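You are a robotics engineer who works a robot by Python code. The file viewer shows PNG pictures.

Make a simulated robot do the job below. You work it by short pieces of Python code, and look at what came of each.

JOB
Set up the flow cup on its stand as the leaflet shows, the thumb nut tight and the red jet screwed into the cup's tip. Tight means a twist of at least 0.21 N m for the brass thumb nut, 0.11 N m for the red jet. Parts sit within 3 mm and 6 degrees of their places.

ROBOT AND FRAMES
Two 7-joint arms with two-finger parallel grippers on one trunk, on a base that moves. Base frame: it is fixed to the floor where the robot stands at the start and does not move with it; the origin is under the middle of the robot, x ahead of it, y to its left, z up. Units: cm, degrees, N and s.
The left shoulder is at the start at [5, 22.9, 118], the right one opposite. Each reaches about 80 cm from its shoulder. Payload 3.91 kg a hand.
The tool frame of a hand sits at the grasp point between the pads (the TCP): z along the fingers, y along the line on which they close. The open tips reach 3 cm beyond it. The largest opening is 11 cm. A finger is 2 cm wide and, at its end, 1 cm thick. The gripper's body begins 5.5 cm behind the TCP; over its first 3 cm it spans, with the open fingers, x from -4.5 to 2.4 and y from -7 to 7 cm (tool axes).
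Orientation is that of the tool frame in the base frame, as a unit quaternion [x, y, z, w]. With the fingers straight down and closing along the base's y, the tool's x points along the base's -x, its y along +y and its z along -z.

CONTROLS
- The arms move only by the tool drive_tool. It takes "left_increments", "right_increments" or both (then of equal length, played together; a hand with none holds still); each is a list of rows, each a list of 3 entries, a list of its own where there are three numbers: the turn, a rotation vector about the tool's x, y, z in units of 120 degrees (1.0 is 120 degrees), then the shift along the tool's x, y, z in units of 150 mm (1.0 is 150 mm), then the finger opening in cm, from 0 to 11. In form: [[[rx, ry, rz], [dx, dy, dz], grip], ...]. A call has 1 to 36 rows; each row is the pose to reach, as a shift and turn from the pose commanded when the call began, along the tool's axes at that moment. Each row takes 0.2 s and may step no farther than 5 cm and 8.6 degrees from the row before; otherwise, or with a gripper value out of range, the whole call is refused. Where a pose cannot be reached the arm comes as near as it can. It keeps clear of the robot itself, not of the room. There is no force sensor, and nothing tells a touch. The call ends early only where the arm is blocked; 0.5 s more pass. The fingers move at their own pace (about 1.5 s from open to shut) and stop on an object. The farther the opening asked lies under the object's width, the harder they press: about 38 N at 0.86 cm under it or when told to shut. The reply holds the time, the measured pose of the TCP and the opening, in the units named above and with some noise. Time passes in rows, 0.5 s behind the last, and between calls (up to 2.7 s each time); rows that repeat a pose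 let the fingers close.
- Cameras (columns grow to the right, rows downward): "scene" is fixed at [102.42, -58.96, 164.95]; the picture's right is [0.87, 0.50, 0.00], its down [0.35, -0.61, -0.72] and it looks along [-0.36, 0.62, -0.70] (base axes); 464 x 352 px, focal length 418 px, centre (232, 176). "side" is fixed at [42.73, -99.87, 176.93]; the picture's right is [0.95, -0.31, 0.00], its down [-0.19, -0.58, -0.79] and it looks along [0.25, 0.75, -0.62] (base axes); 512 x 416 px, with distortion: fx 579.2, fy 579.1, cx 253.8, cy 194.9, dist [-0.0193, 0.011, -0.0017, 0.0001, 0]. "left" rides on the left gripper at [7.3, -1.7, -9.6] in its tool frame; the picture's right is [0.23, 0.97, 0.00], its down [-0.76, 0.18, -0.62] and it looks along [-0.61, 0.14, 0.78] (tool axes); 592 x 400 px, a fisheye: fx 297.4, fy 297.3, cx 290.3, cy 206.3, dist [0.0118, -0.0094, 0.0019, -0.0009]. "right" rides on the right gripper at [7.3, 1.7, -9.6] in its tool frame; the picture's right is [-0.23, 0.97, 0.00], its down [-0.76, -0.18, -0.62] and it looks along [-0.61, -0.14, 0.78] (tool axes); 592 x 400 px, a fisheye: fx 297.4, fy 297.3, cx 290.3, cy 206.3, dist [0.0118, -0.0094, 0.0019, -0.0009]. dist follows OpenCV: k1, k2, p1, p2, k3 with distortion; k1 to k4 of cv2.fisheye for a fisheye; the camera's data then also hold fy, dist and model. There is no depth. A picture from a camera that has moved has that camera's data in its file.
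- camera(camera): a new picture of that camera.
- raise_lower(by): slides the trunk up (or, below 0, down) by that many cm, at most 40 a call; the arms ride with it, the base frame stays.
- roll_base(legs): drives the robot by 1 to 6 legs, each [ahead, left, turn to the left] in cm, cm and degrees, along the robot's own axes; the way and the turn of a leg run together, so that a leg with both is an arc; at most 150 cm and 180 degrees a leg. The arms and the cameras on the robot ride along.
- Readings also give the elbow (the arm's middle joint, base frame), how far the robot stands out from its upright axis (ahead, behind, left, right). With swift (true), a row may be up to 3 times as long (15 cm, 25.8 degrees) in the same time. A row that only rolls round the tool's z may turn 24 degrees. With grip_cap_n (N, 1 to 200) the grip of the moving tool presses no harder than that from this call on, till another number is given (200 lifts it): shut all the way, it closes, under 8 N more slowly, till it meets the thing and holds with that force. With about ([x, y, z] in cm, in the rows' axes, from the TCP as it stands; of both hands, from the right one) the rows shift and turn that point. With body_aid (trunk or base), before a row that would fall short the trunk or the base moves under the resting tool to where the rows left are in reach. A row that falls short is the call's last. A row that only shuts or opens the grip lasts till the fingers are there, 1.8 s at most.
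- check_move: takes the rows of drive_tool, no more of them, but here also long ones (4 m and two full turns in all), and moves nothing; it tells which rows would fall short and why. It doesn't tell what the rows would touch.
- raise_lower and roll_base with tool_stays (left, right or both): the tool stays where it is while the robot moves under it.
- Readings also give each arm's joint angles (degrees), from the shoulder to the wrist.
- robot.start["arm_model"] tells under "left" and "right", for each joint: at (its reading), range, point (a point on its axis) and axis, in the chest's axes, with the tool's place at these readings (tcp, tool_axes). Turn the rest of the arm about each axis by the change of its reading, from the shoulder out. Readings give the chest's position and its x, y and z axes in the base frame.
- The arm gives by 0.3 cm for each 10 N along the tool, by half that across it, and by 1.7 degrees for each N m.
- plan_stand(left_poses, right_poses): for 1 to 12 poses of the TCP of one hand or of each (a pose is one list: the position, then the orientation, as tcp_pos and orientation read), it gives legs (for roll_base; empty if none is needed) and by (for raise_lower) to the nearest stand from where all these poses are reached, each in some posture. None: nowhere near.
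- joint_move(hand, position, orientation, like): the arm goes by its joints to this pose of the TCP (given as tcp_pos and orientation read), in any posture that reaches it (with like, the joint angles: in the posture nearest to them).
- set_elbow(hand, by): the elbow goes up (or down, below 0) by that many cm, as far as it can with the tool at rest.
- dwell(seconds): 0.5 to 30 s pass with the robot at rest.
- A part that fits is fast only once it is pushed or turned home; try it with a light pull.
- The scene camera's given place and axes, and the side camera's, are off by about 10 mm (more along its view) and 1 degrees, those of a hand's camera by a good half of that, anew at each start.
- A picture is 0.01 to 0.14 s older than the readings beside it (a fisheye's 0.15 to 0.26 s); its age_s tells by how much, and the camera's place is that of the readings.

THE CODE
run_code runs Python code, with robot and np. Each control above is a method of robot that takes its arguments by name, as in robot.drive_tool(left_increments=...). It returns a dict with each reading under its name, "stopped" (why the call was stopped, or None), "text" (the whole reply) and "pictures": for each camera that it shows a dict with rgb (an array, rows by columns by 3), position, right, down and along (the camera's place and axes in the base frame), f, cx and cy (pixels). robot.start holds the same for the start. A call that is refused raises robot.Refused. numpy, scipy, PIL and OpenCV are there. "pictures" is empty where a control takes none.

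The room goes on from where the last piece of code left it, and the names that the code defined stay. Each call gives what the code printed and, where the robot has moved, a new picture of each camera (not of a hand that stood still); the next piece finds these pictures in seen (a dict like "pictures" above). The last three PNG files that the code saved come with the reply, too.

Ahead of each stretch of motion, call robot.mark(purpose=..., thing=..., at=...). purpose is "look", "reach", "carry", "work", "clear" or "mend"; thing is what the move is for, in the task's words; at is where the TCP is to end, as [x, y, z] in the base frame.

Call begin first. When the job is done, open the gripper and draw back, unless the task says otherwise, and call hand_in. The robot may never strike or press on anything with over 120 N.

Request:
begin()

```text
The code runs in /workdir/runs/start0.
time: 0.0
left_tcp_pos: [25.41, 13.64, 114.08]
left_orientation: [0.0, 1.0, 0.0, 0.0]
left_opening: 11.0
left_joint angles: [105.6, 42.8, -68.5, 135.2, -58.4, 103.2, -81.6]
left_elbow: [27.89, 42.52, 125.37]
right_tcp_pos: [40.09, -11.07, 114.84]
right_orientation: [0.002, 1.0, 0.0, 0.001]
right_opening: 11.02
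right_joint angles: [110.0, 34.2, -84.6, 104.9, -69.4, 101.4, -106.2]
right_elbow: [29.82, -38.65, 127.36]
trunk travel left (down, up): [-40.0, 10.3]
robot x, y, heading: [0.24, -0.22, -0.1]
stands out: [44.7, 29.5, 49.3, 44.6]
chest position: [0.06, -0.1, 118.04]
chest axes: [[1.0, 0.0, 0.0], [0.0, 1.0, 0.0], [0.0, 0.0, 1.0]]
at 0 s; pictures: scene, right, left, side
```

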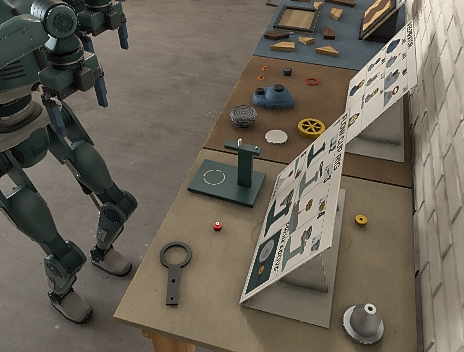

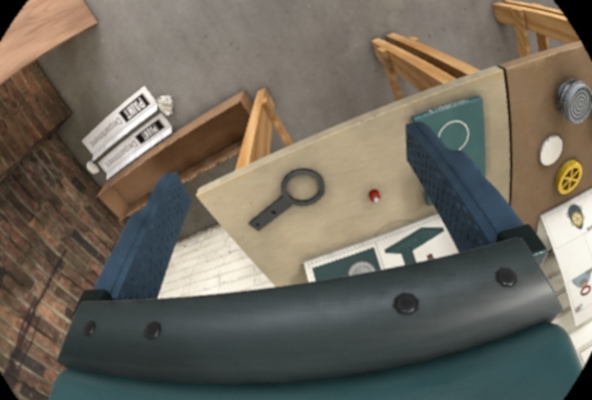

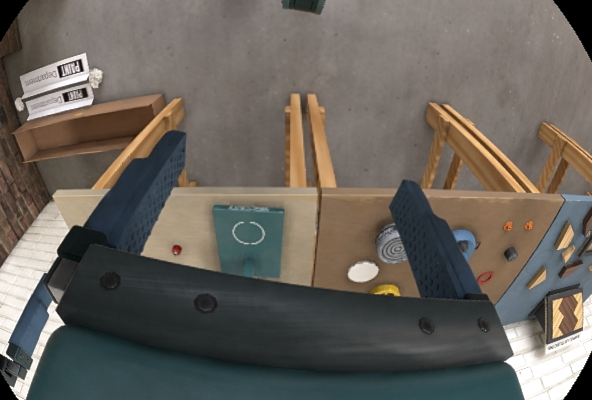

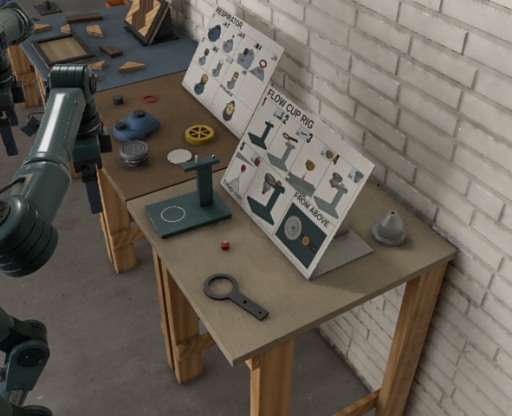

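```python
from PIL import Image
import cv2, json
s=robot.start
print(s.keys())
for k,v in s['pictures'].items():
    print(k,{a:(b if a!='rgb' else b.shape) for a,b in v.items()})
print(s['arm_model'])
def crop(pic,box,sc,name):
    im=Image.fromarray(np.asarray(pic['rgb']).astype(np.uint8)).crop(box)
    im=im.resize((int(im.width*sc),int(im.height*sc)),Image.BICUBIC); im.save(name)
crop(s['pictures']['side'],(210,75,390,290),5,'a.png')
crop(s['pictures']['scene'],(150,100,400,352),4,'b.png')
```

```text
dict_keys(['stopped', 'text', 'time', 'left_tcp_pos', 'left_orientation', 'left_opening', 'left_joint angles', 'left_elbow', 'right_tcp_pos', 'right_orientation', 'right_opening', 'right_joint angles', 'right_elbow', 'trunk travel left (down, up)', 'robot x, y, heading', 'stands out', 'chest position', 'chest axes', 'pictures', 'arm_model'])
scene {'position': array([102.42, -58.96, 164.95]), 'right': array([0.8682, 0.4962, 0.    ]), 'down': array([ 0.3458, -0.6051, -0.7171]), 'along': array([-0.3558,  0.6226, -0.697 ]), 'f': 417.8, 'cx': 232.0, 'cy': 176.0, 'age_s': 0.12, 'rgb': (352, 464, 3)}
right {'position': array([ 32.94,  -9.39, 124.52]), 'right': array([2.303e-01, 9.731e-01, 6.000e-04]), 'down': array([ 0.7609, -0.1806,  0.6232]), 'along': array([ 0.6066, -0.1431, -0.7821]), 'f': 297.4, 'cx': 290.3, 'cy': 206.3, 'fy': 297.3, 'dist': array([ 0.0118, -0.0094,  0.0019, -0.0009]), 'model': 'fisheye', 'age_s': 0.182, 'rgb': (400, 592, 3)}
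left {'position': array([ 18.03,  12.15, 123.58]), 'right': array([-2.273e-01,  9.738e-01, -8.000e-04]), 'down': array([0.7615, 0.1782, 0.6232]), 'along': array([ 0.6071,  0.141 , -0.782 ]), 'f': 297.4, 'cx': 290.3, 'cy': 206.3, 'fy': 297.3, 'dist': array([ 0.0118, -0.0094,  0.0019, -0.0009]), 'model': 'fisheye', 'age_s': 0.16, 'rgb': (400, 592, 3)}
side {'position': array([ 42.73, -99.87, 176.93]), 'right': array([ 0.9494, -0.3142,  0.    ]), 'down': array([-0.1934, -0.5844, -0.7881]), 'along': array([ 0.2476,  0.7482, -0.6155]), 'f': 579.2, 'cx': 253.8, 'cy': 194.9, 'fy': 579.1, 'dist': array([-0.0193,  0.011 , -0.0017,  0.0001,  0.    ]), 'model': 'radial', 'age_s': 0.129, 'rgb': (416, 512, 3)}
{'left': {'at': [105.62, 42.83, -68.54, 135.25, -58.4, 103.16, -81.61], 'range': [[-66.0, 170.0], [-23.0, 147.0], [-147.0, 147.0], [2.0, 144.0], [-164.0, 164.0], [-115.0, 115.0], [-172.0, 172.0]], 'point': [[5.0, 16.46, 0.0], [5.0, 22.9, 0.0], [11.57, 29.22, 1.84], [27.92, 42.61, 7.17], [28.27, 33.35, 10.37], [25.38, 13.7, 15.02], [25.38, 13.7, 9.52]], 'axis': [[0.0, -1.0, 0.0], [-0.2692, 0.0, 0.9631], [-0.7063, -0.6798, -0.1975], [0.4901, -0.2683, -0.8294], [0.142, 0.9633, -0.2277], [0.9893, -0.1459, -0.0001], [0.0001, 0.0001, 1.0]], 'slides': [False, False, False, False, False, False, False], 'tcp': [25.38, 13.69, -3.98], 'tool_axes': [[-1.0, -0.0001, 0.0001], [-0.0001, 1.0, -0.0001], [-0.0001, -0.0001, -1.0]]}, 'right': {'at': [110.0, 34.21, -84.59, 104.9, -69.37, 101.35, -106.25], 'range': [[-66.0, 170.0], [-23.0, 147.0], [-147.0, 147.0], [2.0, 144.0], [-164.0, 164.0], [-115.0, 115.0], [-172.0, 172.0]], 'point': [[5.0, -16.46, 0.0], [5.0, -22.9, 0.0], [12.23, -28.13, 2.63], [30.08, -38.68, 9.33], [34.5, -30.32, 11.92], [40.15, -11.14, 15.95], [40.15, -11.13, 10.45]], 'axis':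 [[0.0, -1.0, 0.0], [0.342, 0.0, -0.9397], [0.7772, -0.5622, 0.2829], [-0.3903, -0.078, 0.9174], [0.2772, 0.9402, 0.1978], [-0.9592, 0.2828, 0.0001], [0.0002, 0.001, -1.0]], 'slides': [False, False, False, False, False, False, False], 'tcp': [40.16, -11.12, -3.05], 'tool_axes': [[-1.0, 0.0031, -0.0002], [0.0031, 1.0, 0.001], [0.0002, 0.001, -1.0]]}}
at 0 s; pictures: a.png, b.png
```

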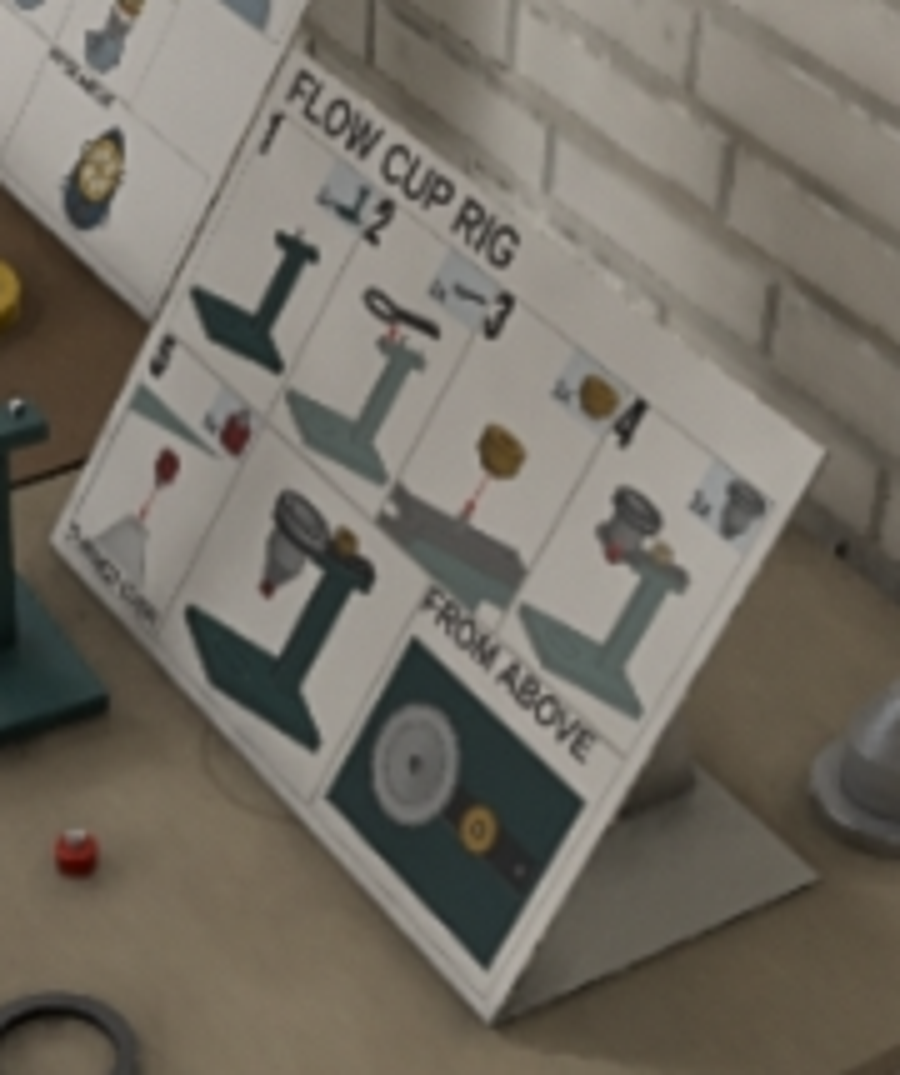

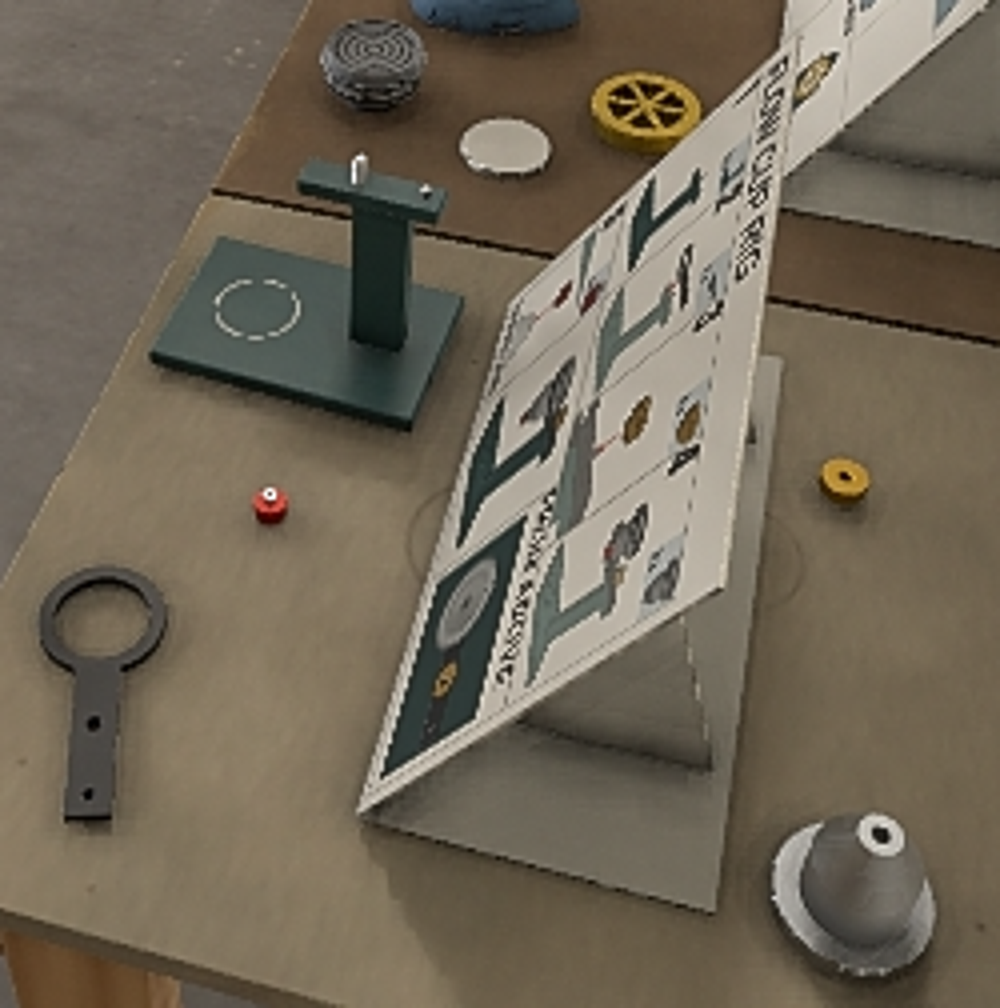

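```python
def grab(cam,n=8):
    acc=None
    for i in range(n):
        r=robot.camera(camera=cam); p=r['pictures'][cam]
        acc=p['rgb'].astype(float) if acc is None else acc+p['rgb']
    p=dict(p); p['rgb']=acc/n
    return p
P0={c:grab(c,12) for c in ['scene','side','left','right']}
r=robot.camera(camera='side'); print(r['text'])
def crop(pic,box,sc,name,gain=1.0,grid=False):
    a=np.clip(np.asarray(pic['rgb']).astype(float)*gain,0,255).astype(np.uint8)
    x0,y0,x1,y1=box
    im=cv2.resize(a[y0:y1,x0:x1],None,fx=sc,fy=sc,interpolation=cv2.INTER_CUBIC)
    if grid:
        st=grid
        for x in range((x0//st+1)*st,x1,st):
            X=int((x-x0+0.5)*sc); cv2.line(im,(X,0),(X,8),(255,255,0),1); cv2.putText(im,str(x),(X-12,20),0,0.4,(255,255,0),1)
        for y in range((y0//st+1)*st,y1,st):
            Y=int((y-y0+0.5)*sc); cv2.line(im,(0,Y),(8,Y),(255,255,0),1); cv2.putText(im,str(y),(10,Y+4),0,0.4,(255,255,0),1)
    Image.fromarray(im).save(name)
src=np.float32([[270.5,85],[375,165],[309,280],[220,183]])
dst=np.float32([[0,0],[1200,0],[1200,900],[0,900]])
H=cv2.getPerspectiveTransform(src,dst)
w=cv2.warpPerspective(P0['side']['rgb'].astype(np.float32),H,(1200,900),flags=cv2.INTER_CUBIC)
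Image.fromarray(np.clip(w*1.3,0,255).astype(np.uint8)).save('a.png')
crop(P0['side'],(130,140,290,340),6,'b.png',1.3,10)
crop(P0['right'],(180,60,520,300),3.5,'c.png',1.0,20)
```

```text
taken
at 0 s; pictures: a.png, b.png, c.png
```

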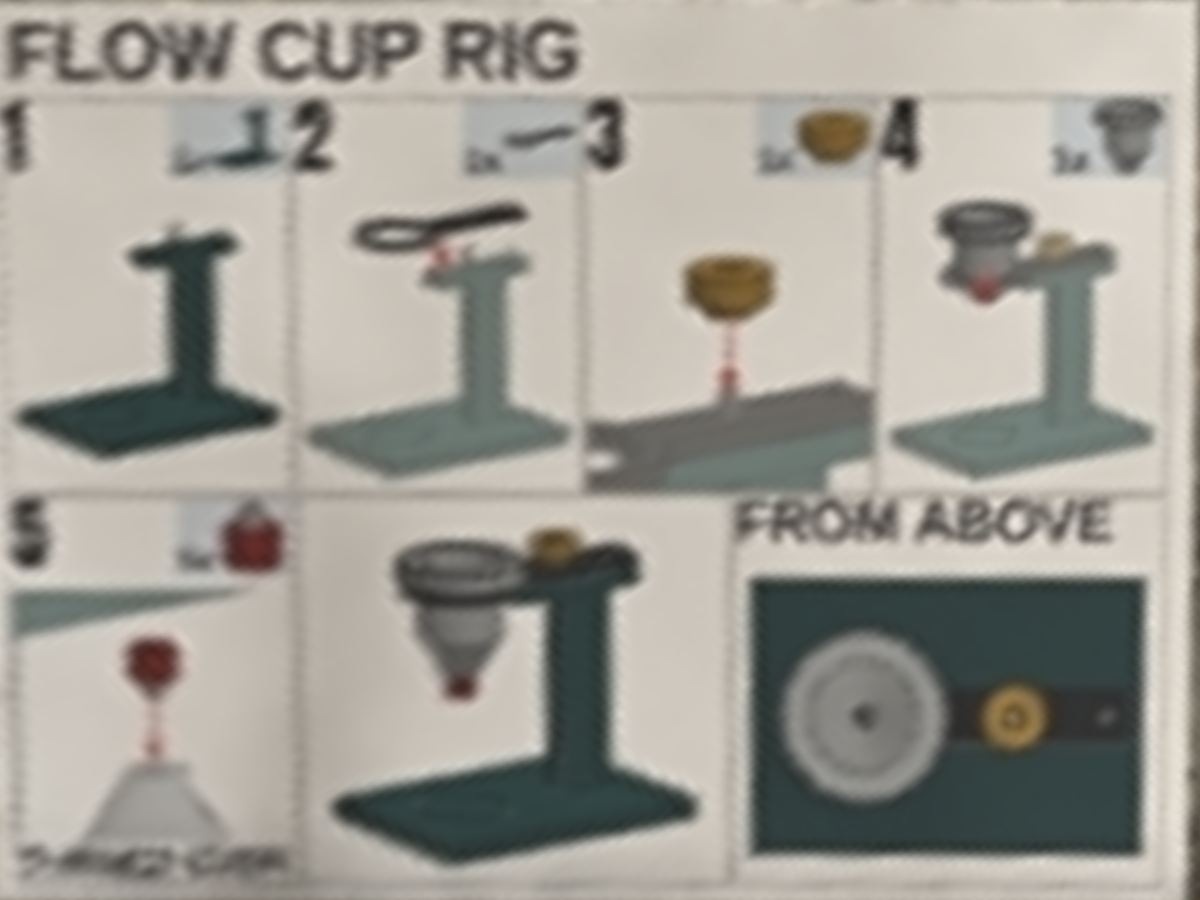

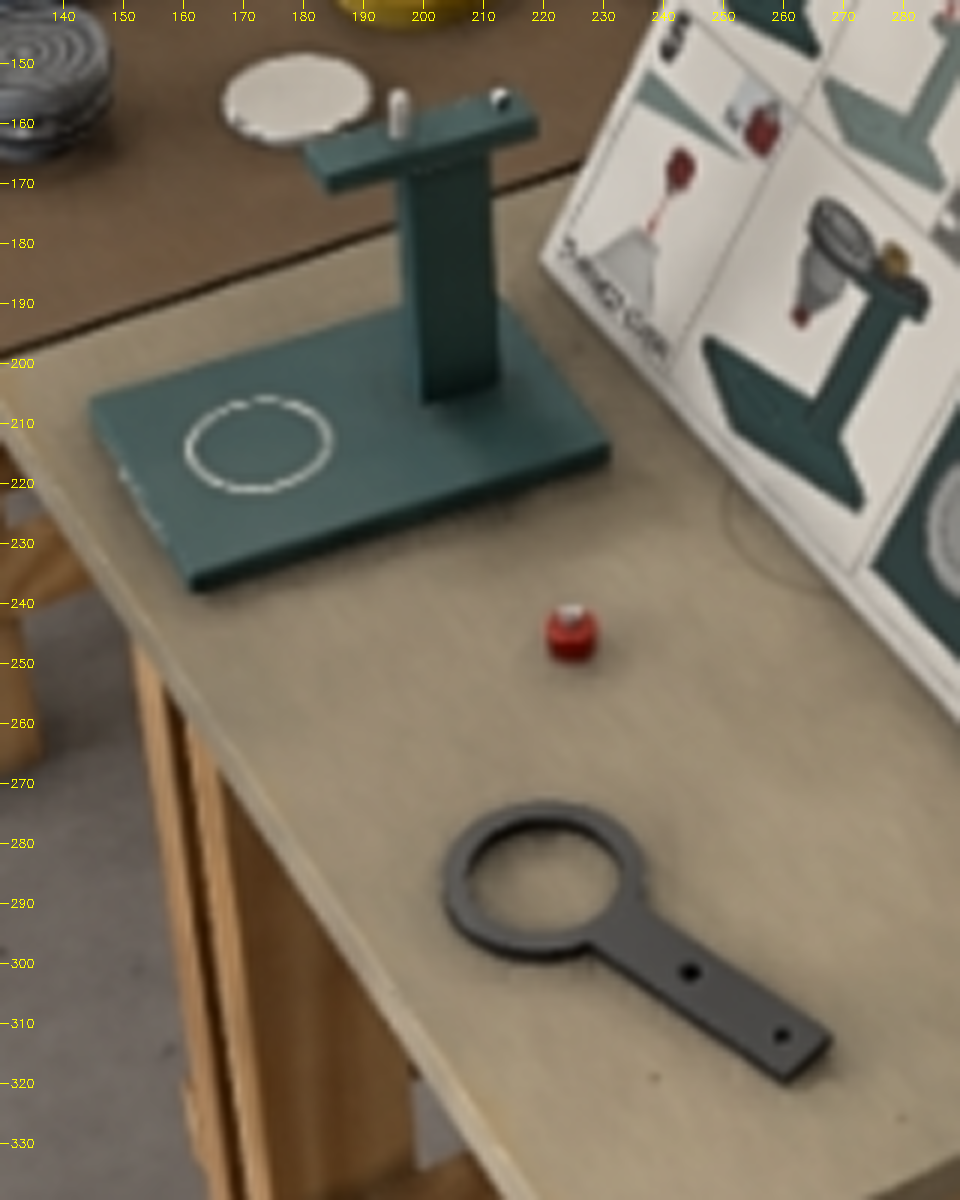

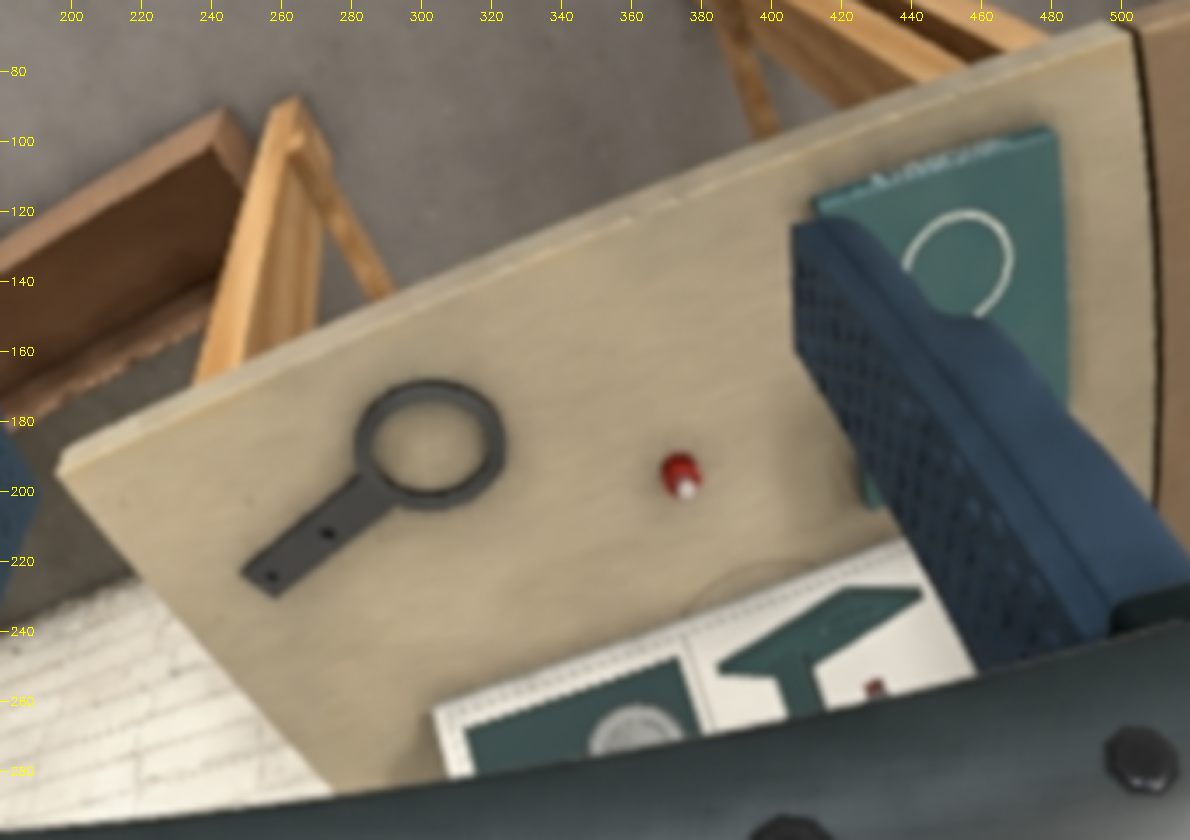

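```python
crop(P0['scene'],(150,130,290,320),6,'a.png',1.3,10)
crop(P0['scene'],(300,180,420,352),6,'b.png',1.3,10)
crop(P0['left'],(40,170,340,300),4,'c.png',1.1,20)
```

```text
at 0 s; pictures: a.png, b.png, c.png
```

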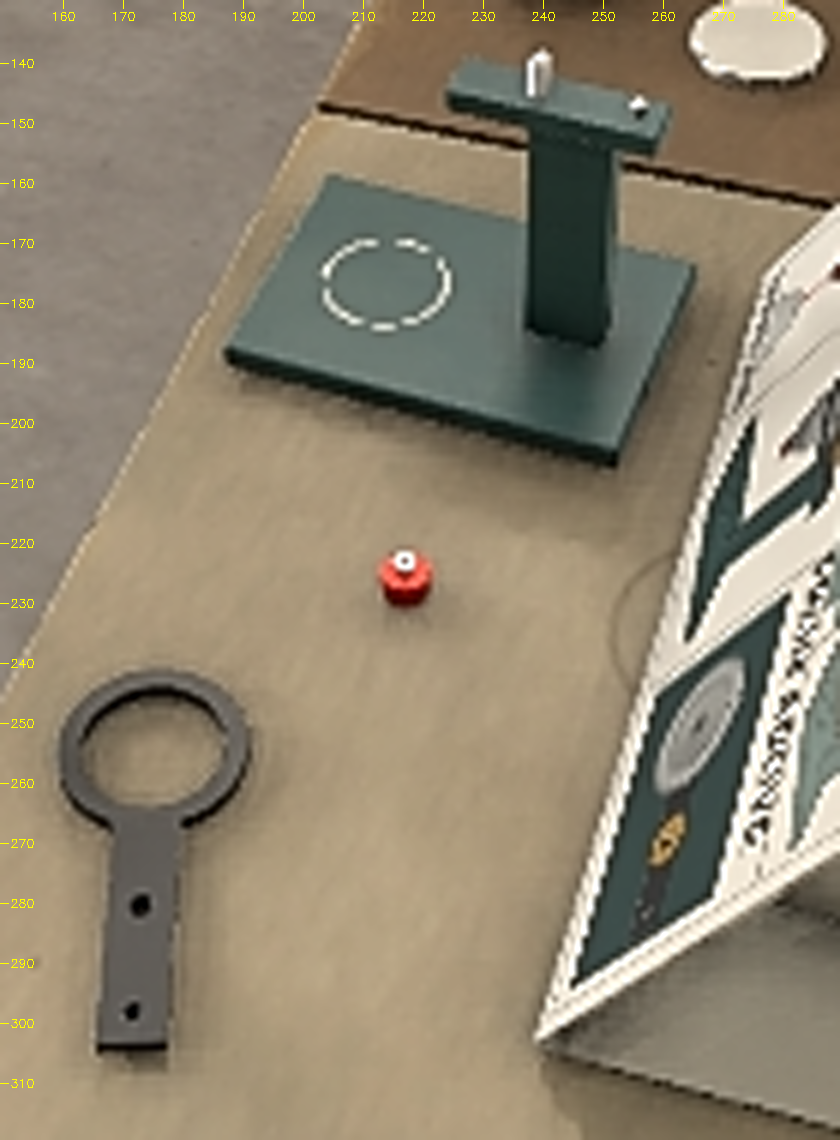

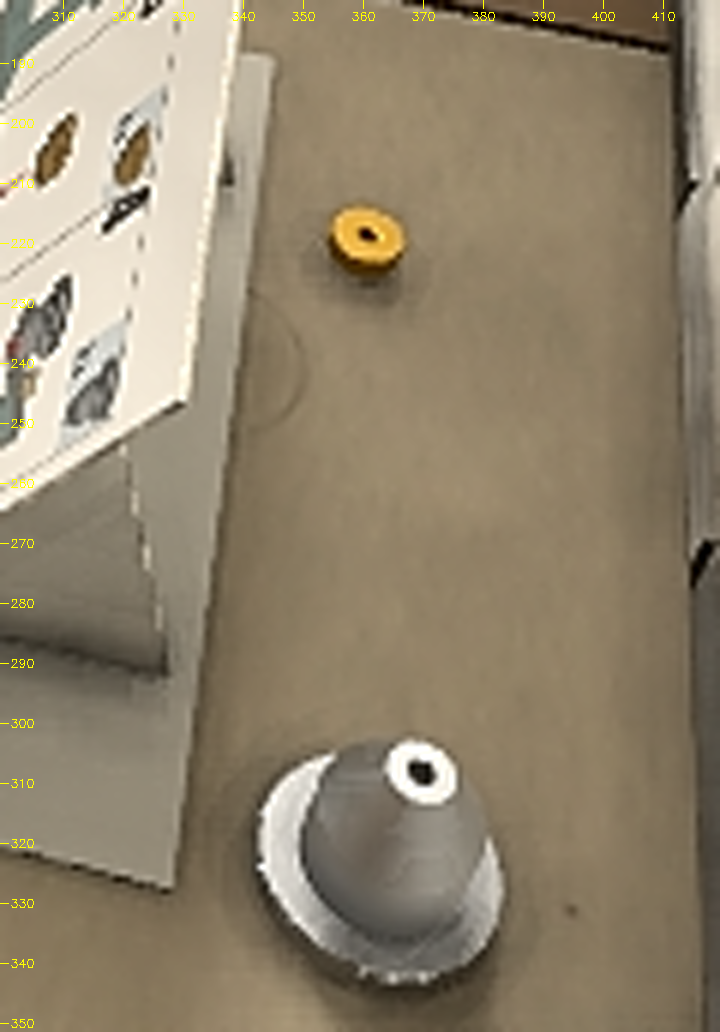

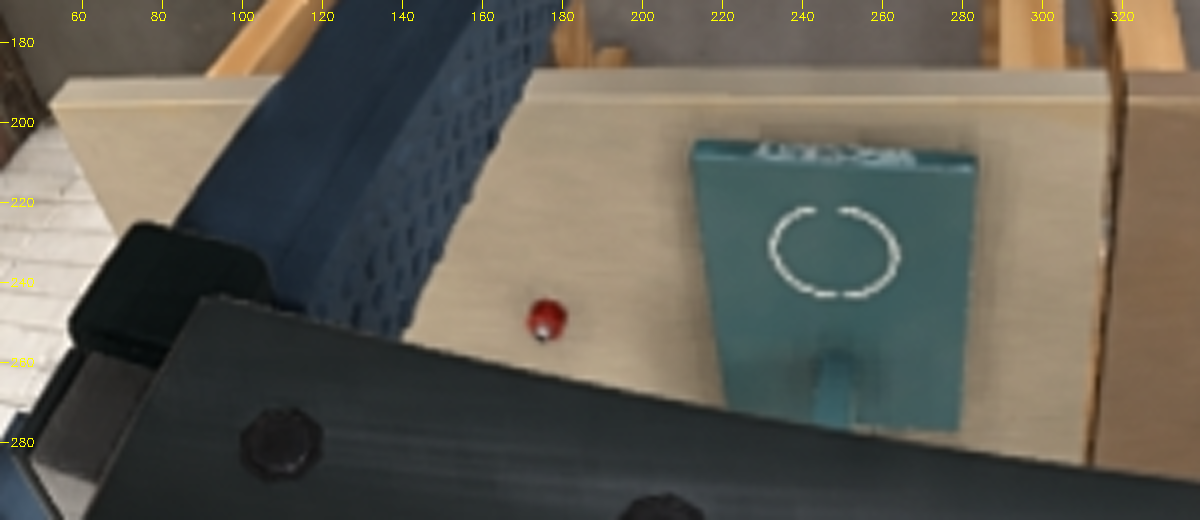

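```python
crop(P0['side'],(290,140,470,300),6,'a.png',1.3,10)
crop(P0['side'],(110,180,330,380),5,'b.png',1.3,10)
crop(P0['scene'],(100,20,440,352),3,'c.png',1.3,20)
```

```text
at 0 s; pictures: a.png, b.png, c.png
```

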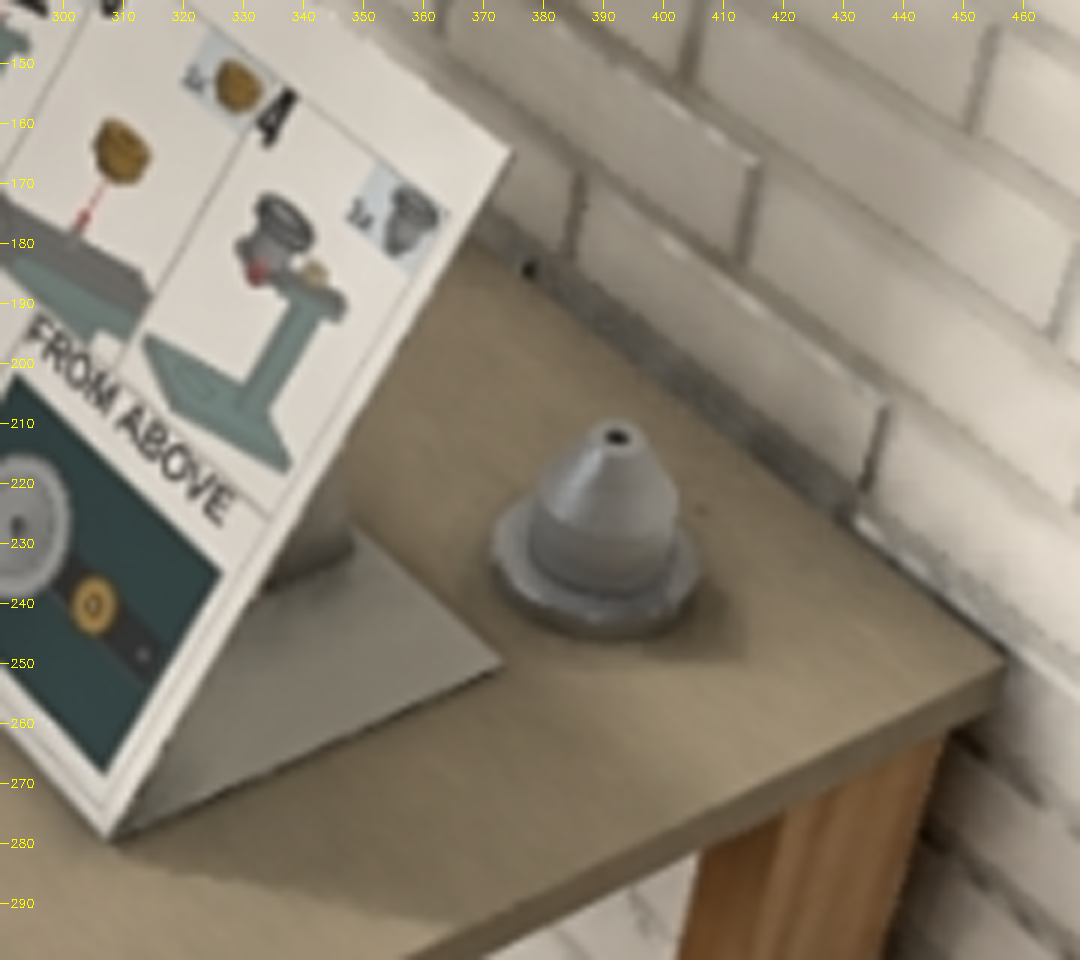

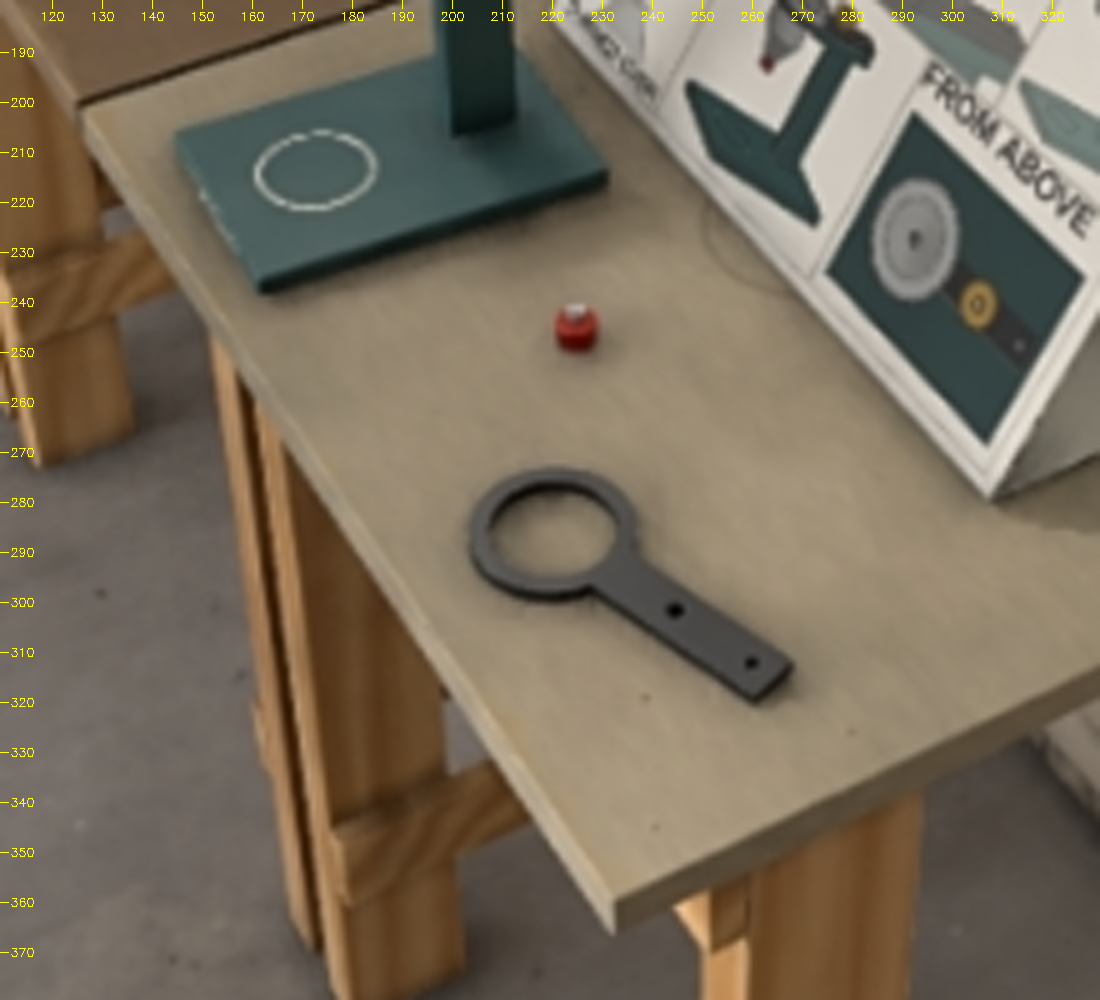

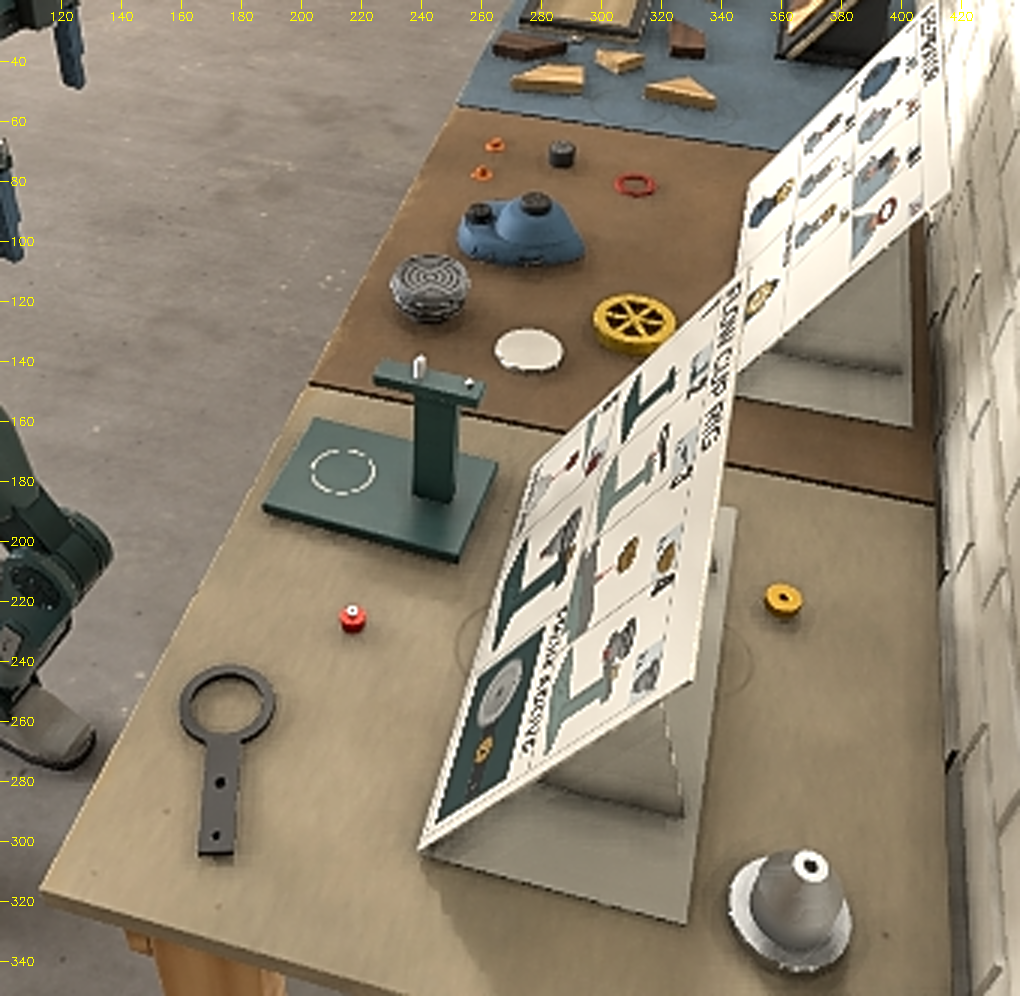

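```python
from scipy.spatial.transform import Rotation as Rot
from scipy.optimize import least_squares
np.set_printoptions(precision=2,suppress=True,linewidth=160)
def camRT(p):
    R=np.array([p['right'],p['down'],p['along']],float).T
    u,_,vt=np.linalg.svd(R); return u@vt,np.array(p['position'],float)
def projc(p,Xc):
    Xc=np.atleast_2d(Xc); x=Xc[:,0]/Xc[:,2]; y=Xc[:,1]/Xc[:,2]
    m=p.get('model'); fx=p['f']; fy=p.get('fy',fx)
    if m=='fisheye':
        rr=np.hypot(Xc[:,0],Xc[:,1])+1e-12; th=np.arctan2(rr,Xc[:,2]); k=p['dist']
        td=th*(1+k[0]*th**2+k[1]*th**4+k[2]*th**6+k[3]*th**8); x=Xc[:,0]/rr*td; y=Xc[:,1]/rr*td
    elif m=='radial':
        k1,k2,p1,p2,k3=p['dist']; r2=x*x+y*y; d=1+k1*r2+k2*r2**2+k3*r2**3
        x,y=x*d+2*p1*x*y+p2*(r2+2*x*x), y*d+p1*(r2+2*y*y)+2*p2*x*y
    return np.stack([fx*x+p['cx'],fy*y+p['cy']],1)
CORR={c:np.zeros(6) for c in ['scene','side','left','right']}
def RT(cam,p,corr=None):
    R,t=camRT(p); c=CORR[cam] if corr is None else corr
    return R@Rot.from_rotvec(np.radians(c[:3])).as_matrix(), t+R@c[3:]
def proj(cam,p,X,corr=None):
    R,t=RT(cam,p,corr); return projc(p,(np.atleast_2d(X)-t)@R)
def ray(cam,p,uv):
    R,t=RT(cam,p); m=p.get('model'); K=np.array([[p['f'],0,p['cx']],[0,p.get('fy',p['f']),p['cy']],[0,0,1]])
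    uv=np.array(uv,float).reshape(-1,1,2)
    if m=='fisheye': n=cv2.fisheye.undistortPoints(uv,K,np.array(p['dist'],float))
    elif m=='radial': n=cv2.undistortPoints(uv,K,np.array(p['dist'],float))
    else: n=cv2.undistortPoints(uv,K,None)
    n=n.reshape(-1,2); d=np.c_[n,np.ones(len(n))]@R.T
    return t,d/np.linalg.norm(d,axis=1)[:,None]
def onz(cam,p,uv,z):
    t,d=ray(cam,p,uv); return np.squeeze(t+d*((z-t[2])/d[:,2])[:,None])
OBS0={
'scene':dict(stud=(239.7,138.8),pin=(256,146.7),bNL=(187,187.7),bFL=(204.3,158.7),bFR=(265.5,174),bNR=(252.3,205),circ=(213.8,176.8),jet=(217,222.8),h1=(173,280.3),h2=(171.5,298),ring=(175.3,254.7),lB=(239,302.8),tFF=(202.3,148.3),cup=(369.7,308.2),lT=(330.5,246.5),lBB=(328.3,327.5),tNF=(113.2,315.5),lTF=(345,109),lBF=(277,175)),
'side':dict(stud=(196,155.2),pin=(212.8,155.3),bNL=(161.5,236),bFL=(144.5,206.2),bNR=(231.2,213.8),circ=(172.5,213.5),jet=(224.7,241.3),h1=(244.5,301.5),h2=(259.7,312.2),ring=(220.2,285.7),cup=(392.3,212.3),lT=(375,164.7),lBB=(373.5,250),lB=(307.3,279.2),tNF=(232.5,361.1),tFF=(125.9,201.5),lBF=(219.5,182.5)),
'right':dict(h1=(273.2,211.8),h2=(257.2,224.1),ring=(302.4,186.6),jet=(375.5,198.9),circ=(453.2,135.5),tNF=(195.8,194.4),bFL=(481.5,98.6),lB=(303.2,262.4)),
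'left':dict(jet=(175.3,252.8),circ=(248,232.5),bNL=(212.5,208.8),bFL=(283.8,211.8),bFR=(279.3,277),tNF=(52,195.5),tFF=(317.8,194.5))}
obs=[(c,P0[c],n,uv,0.6) for c in OBS0 for n,uv in OBS0[c].items() if n!='lTF']
def tri(rays):
    A=np.zeros((3,3));b=np.zeros(3)
    for t,d in rays:
        d=np.ravel(d);M=np.eye(3)-np.outer(d,d);A+=M;b+=M@t
    return np.linalg.solve(A,b)
cams=['scene','side','left','right']
def BA(obs,extra=None,verbose=True):
    names=sorted({o[2] for o in obs})
    X0=np.array([tri([ray(c,p,uv) for c,p,n,uv,s in obs if n==nm]) for nm in names])
    def res(v):
        C={c:v[6*i:6*i+6] for i,c in enumerate(cams)}; X=dict(zip(names,v[24:].reshape(-1,3)))
        r=[(proj(c,p,X[n],C[c])[0]-uv)/s for c,p,n,uv,s in obs]
        for c in cams:
            k=0.6 if c in('left','right') else 1
            r.append(C[c]/(k*np.array([.6,.6,.6,.6,.6,1.0])))
        if extra: r.append(np.ravel(extra(X,C)))
        return np.concatenate(r)
    so=least_squares(res,np.r_[np.concatenate([CORR[c] for c in cams]),X0.ravel()],loss='soft_l1')
    for i,c in enumerate(cams): CORR[c]=so.x[6*i:6*i+6]
    X=dict(zip(names,so.x[24:].reshape(-1,3)))
    if verbose:
        for c in cams: print(c,CORR[c])
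        for n in names: print(n,X[n],[ (c[:2],np.round(proj(c,p,X[n])[0]-uv,1).tolist()) for c,p,m,uv,s in obs if m==n])
    return X
def ex0(X,C):
    z=lambda n:X[n][2]
    return np.array([z('bNL')-z('circ'),z('bFL')-z('circ'),z('bFR')-z('circ'),z('bNR')-z('circ'),z('h1')-z('h2'),z('h1')-z('ring'),z('tNF')-z('tFF')])/0.1
W=BA(obs,ex0)
```

```text
scene [ 0.52  0.69  0.27 -0.06  0.12  0.15]
side [-0.1  -0.48 -0.38 -0.19 -0.19 -0.43]
left [ 0.   -0.12 -0.12 -0.1  -0.12 -0.19]
right [-0.01  0.27  0.12  0.18  0.11  0.33]
bFL [50.72 18.31 83.33] [('sc', [0.5, 0.1]), ('si', [-0.2, -0.0]), ('ri', [0.1, -0.4]), ('le', [-0.3, 0.3])]
bFR [69.09 21.32 83.3 ] [('sc', [-0.0, -0.3]), ('le', [-0.1, 0.1])]
bNL [52.85  5.74 83.34] [('sc', [0.3, -0.1]), ('si', [0.1, -0.2]), ('le', [-0.2, -0.3])]
bNR [71.23  8.73 83.32] [('sc', [-0.3, 0.0]), ('si', [0.2, -0.3])]
circ [56.97 13.   83.34] [('sc', [0.0, -0.0]), ('si', [-0.1, 0.6]), ('ri', [-0.2, 0.7]), ('le', [0.9, -0.5])]
cup [106.23  -9.04  88.89] [('sc', [0.0, -0.1]), ('si', [0.1, 0.1])]
h1 [ 65.99 -19.91  82.79] [('sc', [0.2, 0.0]), ('si', [0.2, 0.3]), ('ri', [0.1, -0.4])]
h2 [ 68.2  -23.69  82.81] [('sc', [0.1, -0.2]), ('si', [0.2, 0.1]), ('ri', [-0.1, -0.2])]
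jet [66.57 -1.5  83.9 ] [('sc', [-0.0, 0.2]), ('si', [-0.4, 0.5]), ('ri', [0.1, 0.0]), ('le', [0.1, 0.6])]
lB [ 81.44 -17.49  82.48] [('sc', [-0.3, 0.2]), ('si', [0.1, -0.2]), ('ri', [0.2, -0.1])]
lBB [100.25 -12.97  81.83] [('sc', [-0.0, -0.1]), ('si', [0.1, 0.1])]
lBF [71.95 23.03 82.72] [('sc', [0.0, -0.0]), ('si', [0.0, 0.0])]
lT [ 96.42 -13.8  108.1 ] [('sc', [-0.0, 0.1]), ('si', [-0.1, -0.1])]
pin [68.61 14.85 97.67] [('sc', [-0.0, 0.1]), ('si', [-0.1, -0.1])]
ring [ 62.19 -13.72  82.68] [('sc', [-0.3, -0.7]), ('si', [-0.2, 0.1]), ('ri', [-0.0, 1.2])]
stud [64.33 14.13 99.04] [('sc', [-0.0, 0.1]), ('si', [-0.0, -0.1])]
tFF [46.56 23.48 81.92] [('sc', [0.1, -0.1]), ('si', [0.1, 0.0]), ('le', [-0.0, -0.1])]
tNF [ 59.49 -32.9   81.92] [('sc', [-0.1, 0.6]), ('si', [-0.1, -0.7]), ('ri', [-0.0, -0.1]), ('le', [-0.0, -0.0])]
at 0 s; pictures: none, as the robot has not moved
```

```python
sc=P0['scene']; sd=P0['side']
print('nut',onz('scene',sc,(360.7,218.5),83.7),onz('scene',sc,[(354.2,218),(367,220)],83.7))
print('table back', onz('scene',sc,[(411,188),(414,280),(416,345)],81.9), onz('side',sd,(456.8,249.8),81.9))
print('leaflet top far',onz('scene',sc,(345,109),108.1),onz('side',sd,(270.5,85),108.1))
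print('leaflet base back far',onz('scene',sc,(344.7,188.8),82.1))
print('cup flange', onz('scene',sc,[(342,320),(383.3,328)],82.8),onz('side',sd,[(371,231),(406.2,234)],82.8))
print('ring',onz('scene',sc,[(158.5,254),(191,254),(162.7,254.5),(187,254.5),(165,303),(177,303)],82.7))
print('jet',onz('scene',sc,[(212.4,225.5),(221.3,225.5)],83.2))
print('floor box',onz('right',P0['right'],[(243,92),(98,190),(120,218),(250,110),(83,140),(170,100),(90,170)],0))
print('legs',onz('left',P0['left'],[(180,98),(296,94),(310,94),(433,103)],0))
crop(P0['right'],(0,0,592,400),2,'a.png',1.1,40)
crop(P0['left'],(0,0,592,400),2,'b.png',1.1,40)
crop(P0['side'],(0,0,512,416),2,'c.png',1.3,40)
```

```text
nut [97.61 17.83 83.7 ] [[96.12 17.18 83.7 ]
 [99.15 18.12 83.7 ]]
table back [[106.55  37.42  81.9 ]
 [113.49   7.43  81.9 ]
 [117.02  -7.9   81.9 ]] [119.2  -19.05  81.9 ]
leaflet top far [ 85.92  26.24 108.1 ] [ 87.25  26.23 108.1 ]
leaflet base back far [90.48 27.8  82.1 ]
cup flange [[102.23 -10.55  82.8 ]
 [110.23  -8.08  82.8 ]] [[102.17  -7.55  82.8 ]
 [109.86 -11.17  82.8 ]]
ring [[ 58.77 -15.66  82.7 ]
 [ 65.51 -11.88  82.7 ]
 [ 59.73 -15.29  82.7 ]
 [ 64.76 -12.47  82.7 ]
 [ 67.63 -25.36  82.7 ]
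 [ 69.89 -24.1   82.7 ]]
jet [[65.67 -2.25 83.2 ]
 [67.62 -1.16 83.2 ]]
floor box [[  64.36  -36.65    0.  ]
 [  91.5  -138.63    0.  ]
 [ 114.31 -135.95    0.  ]
 [  73.18  -36.12    0.  ]
 [  60.03 -128.49    0.  ]
 [  57.92  -69.81    0.  ]
 [  77.87 -135.47    0.  ]]
legs [[ 65.37 -27.55   0.  ]
 [ 54.06  22.49   0.  ]
 [ 52.64  28.26   0.  ]
 [ 40.02  83.73  -0.  ]]
at 0 s; pictures: a.png, b.png, c.png
```

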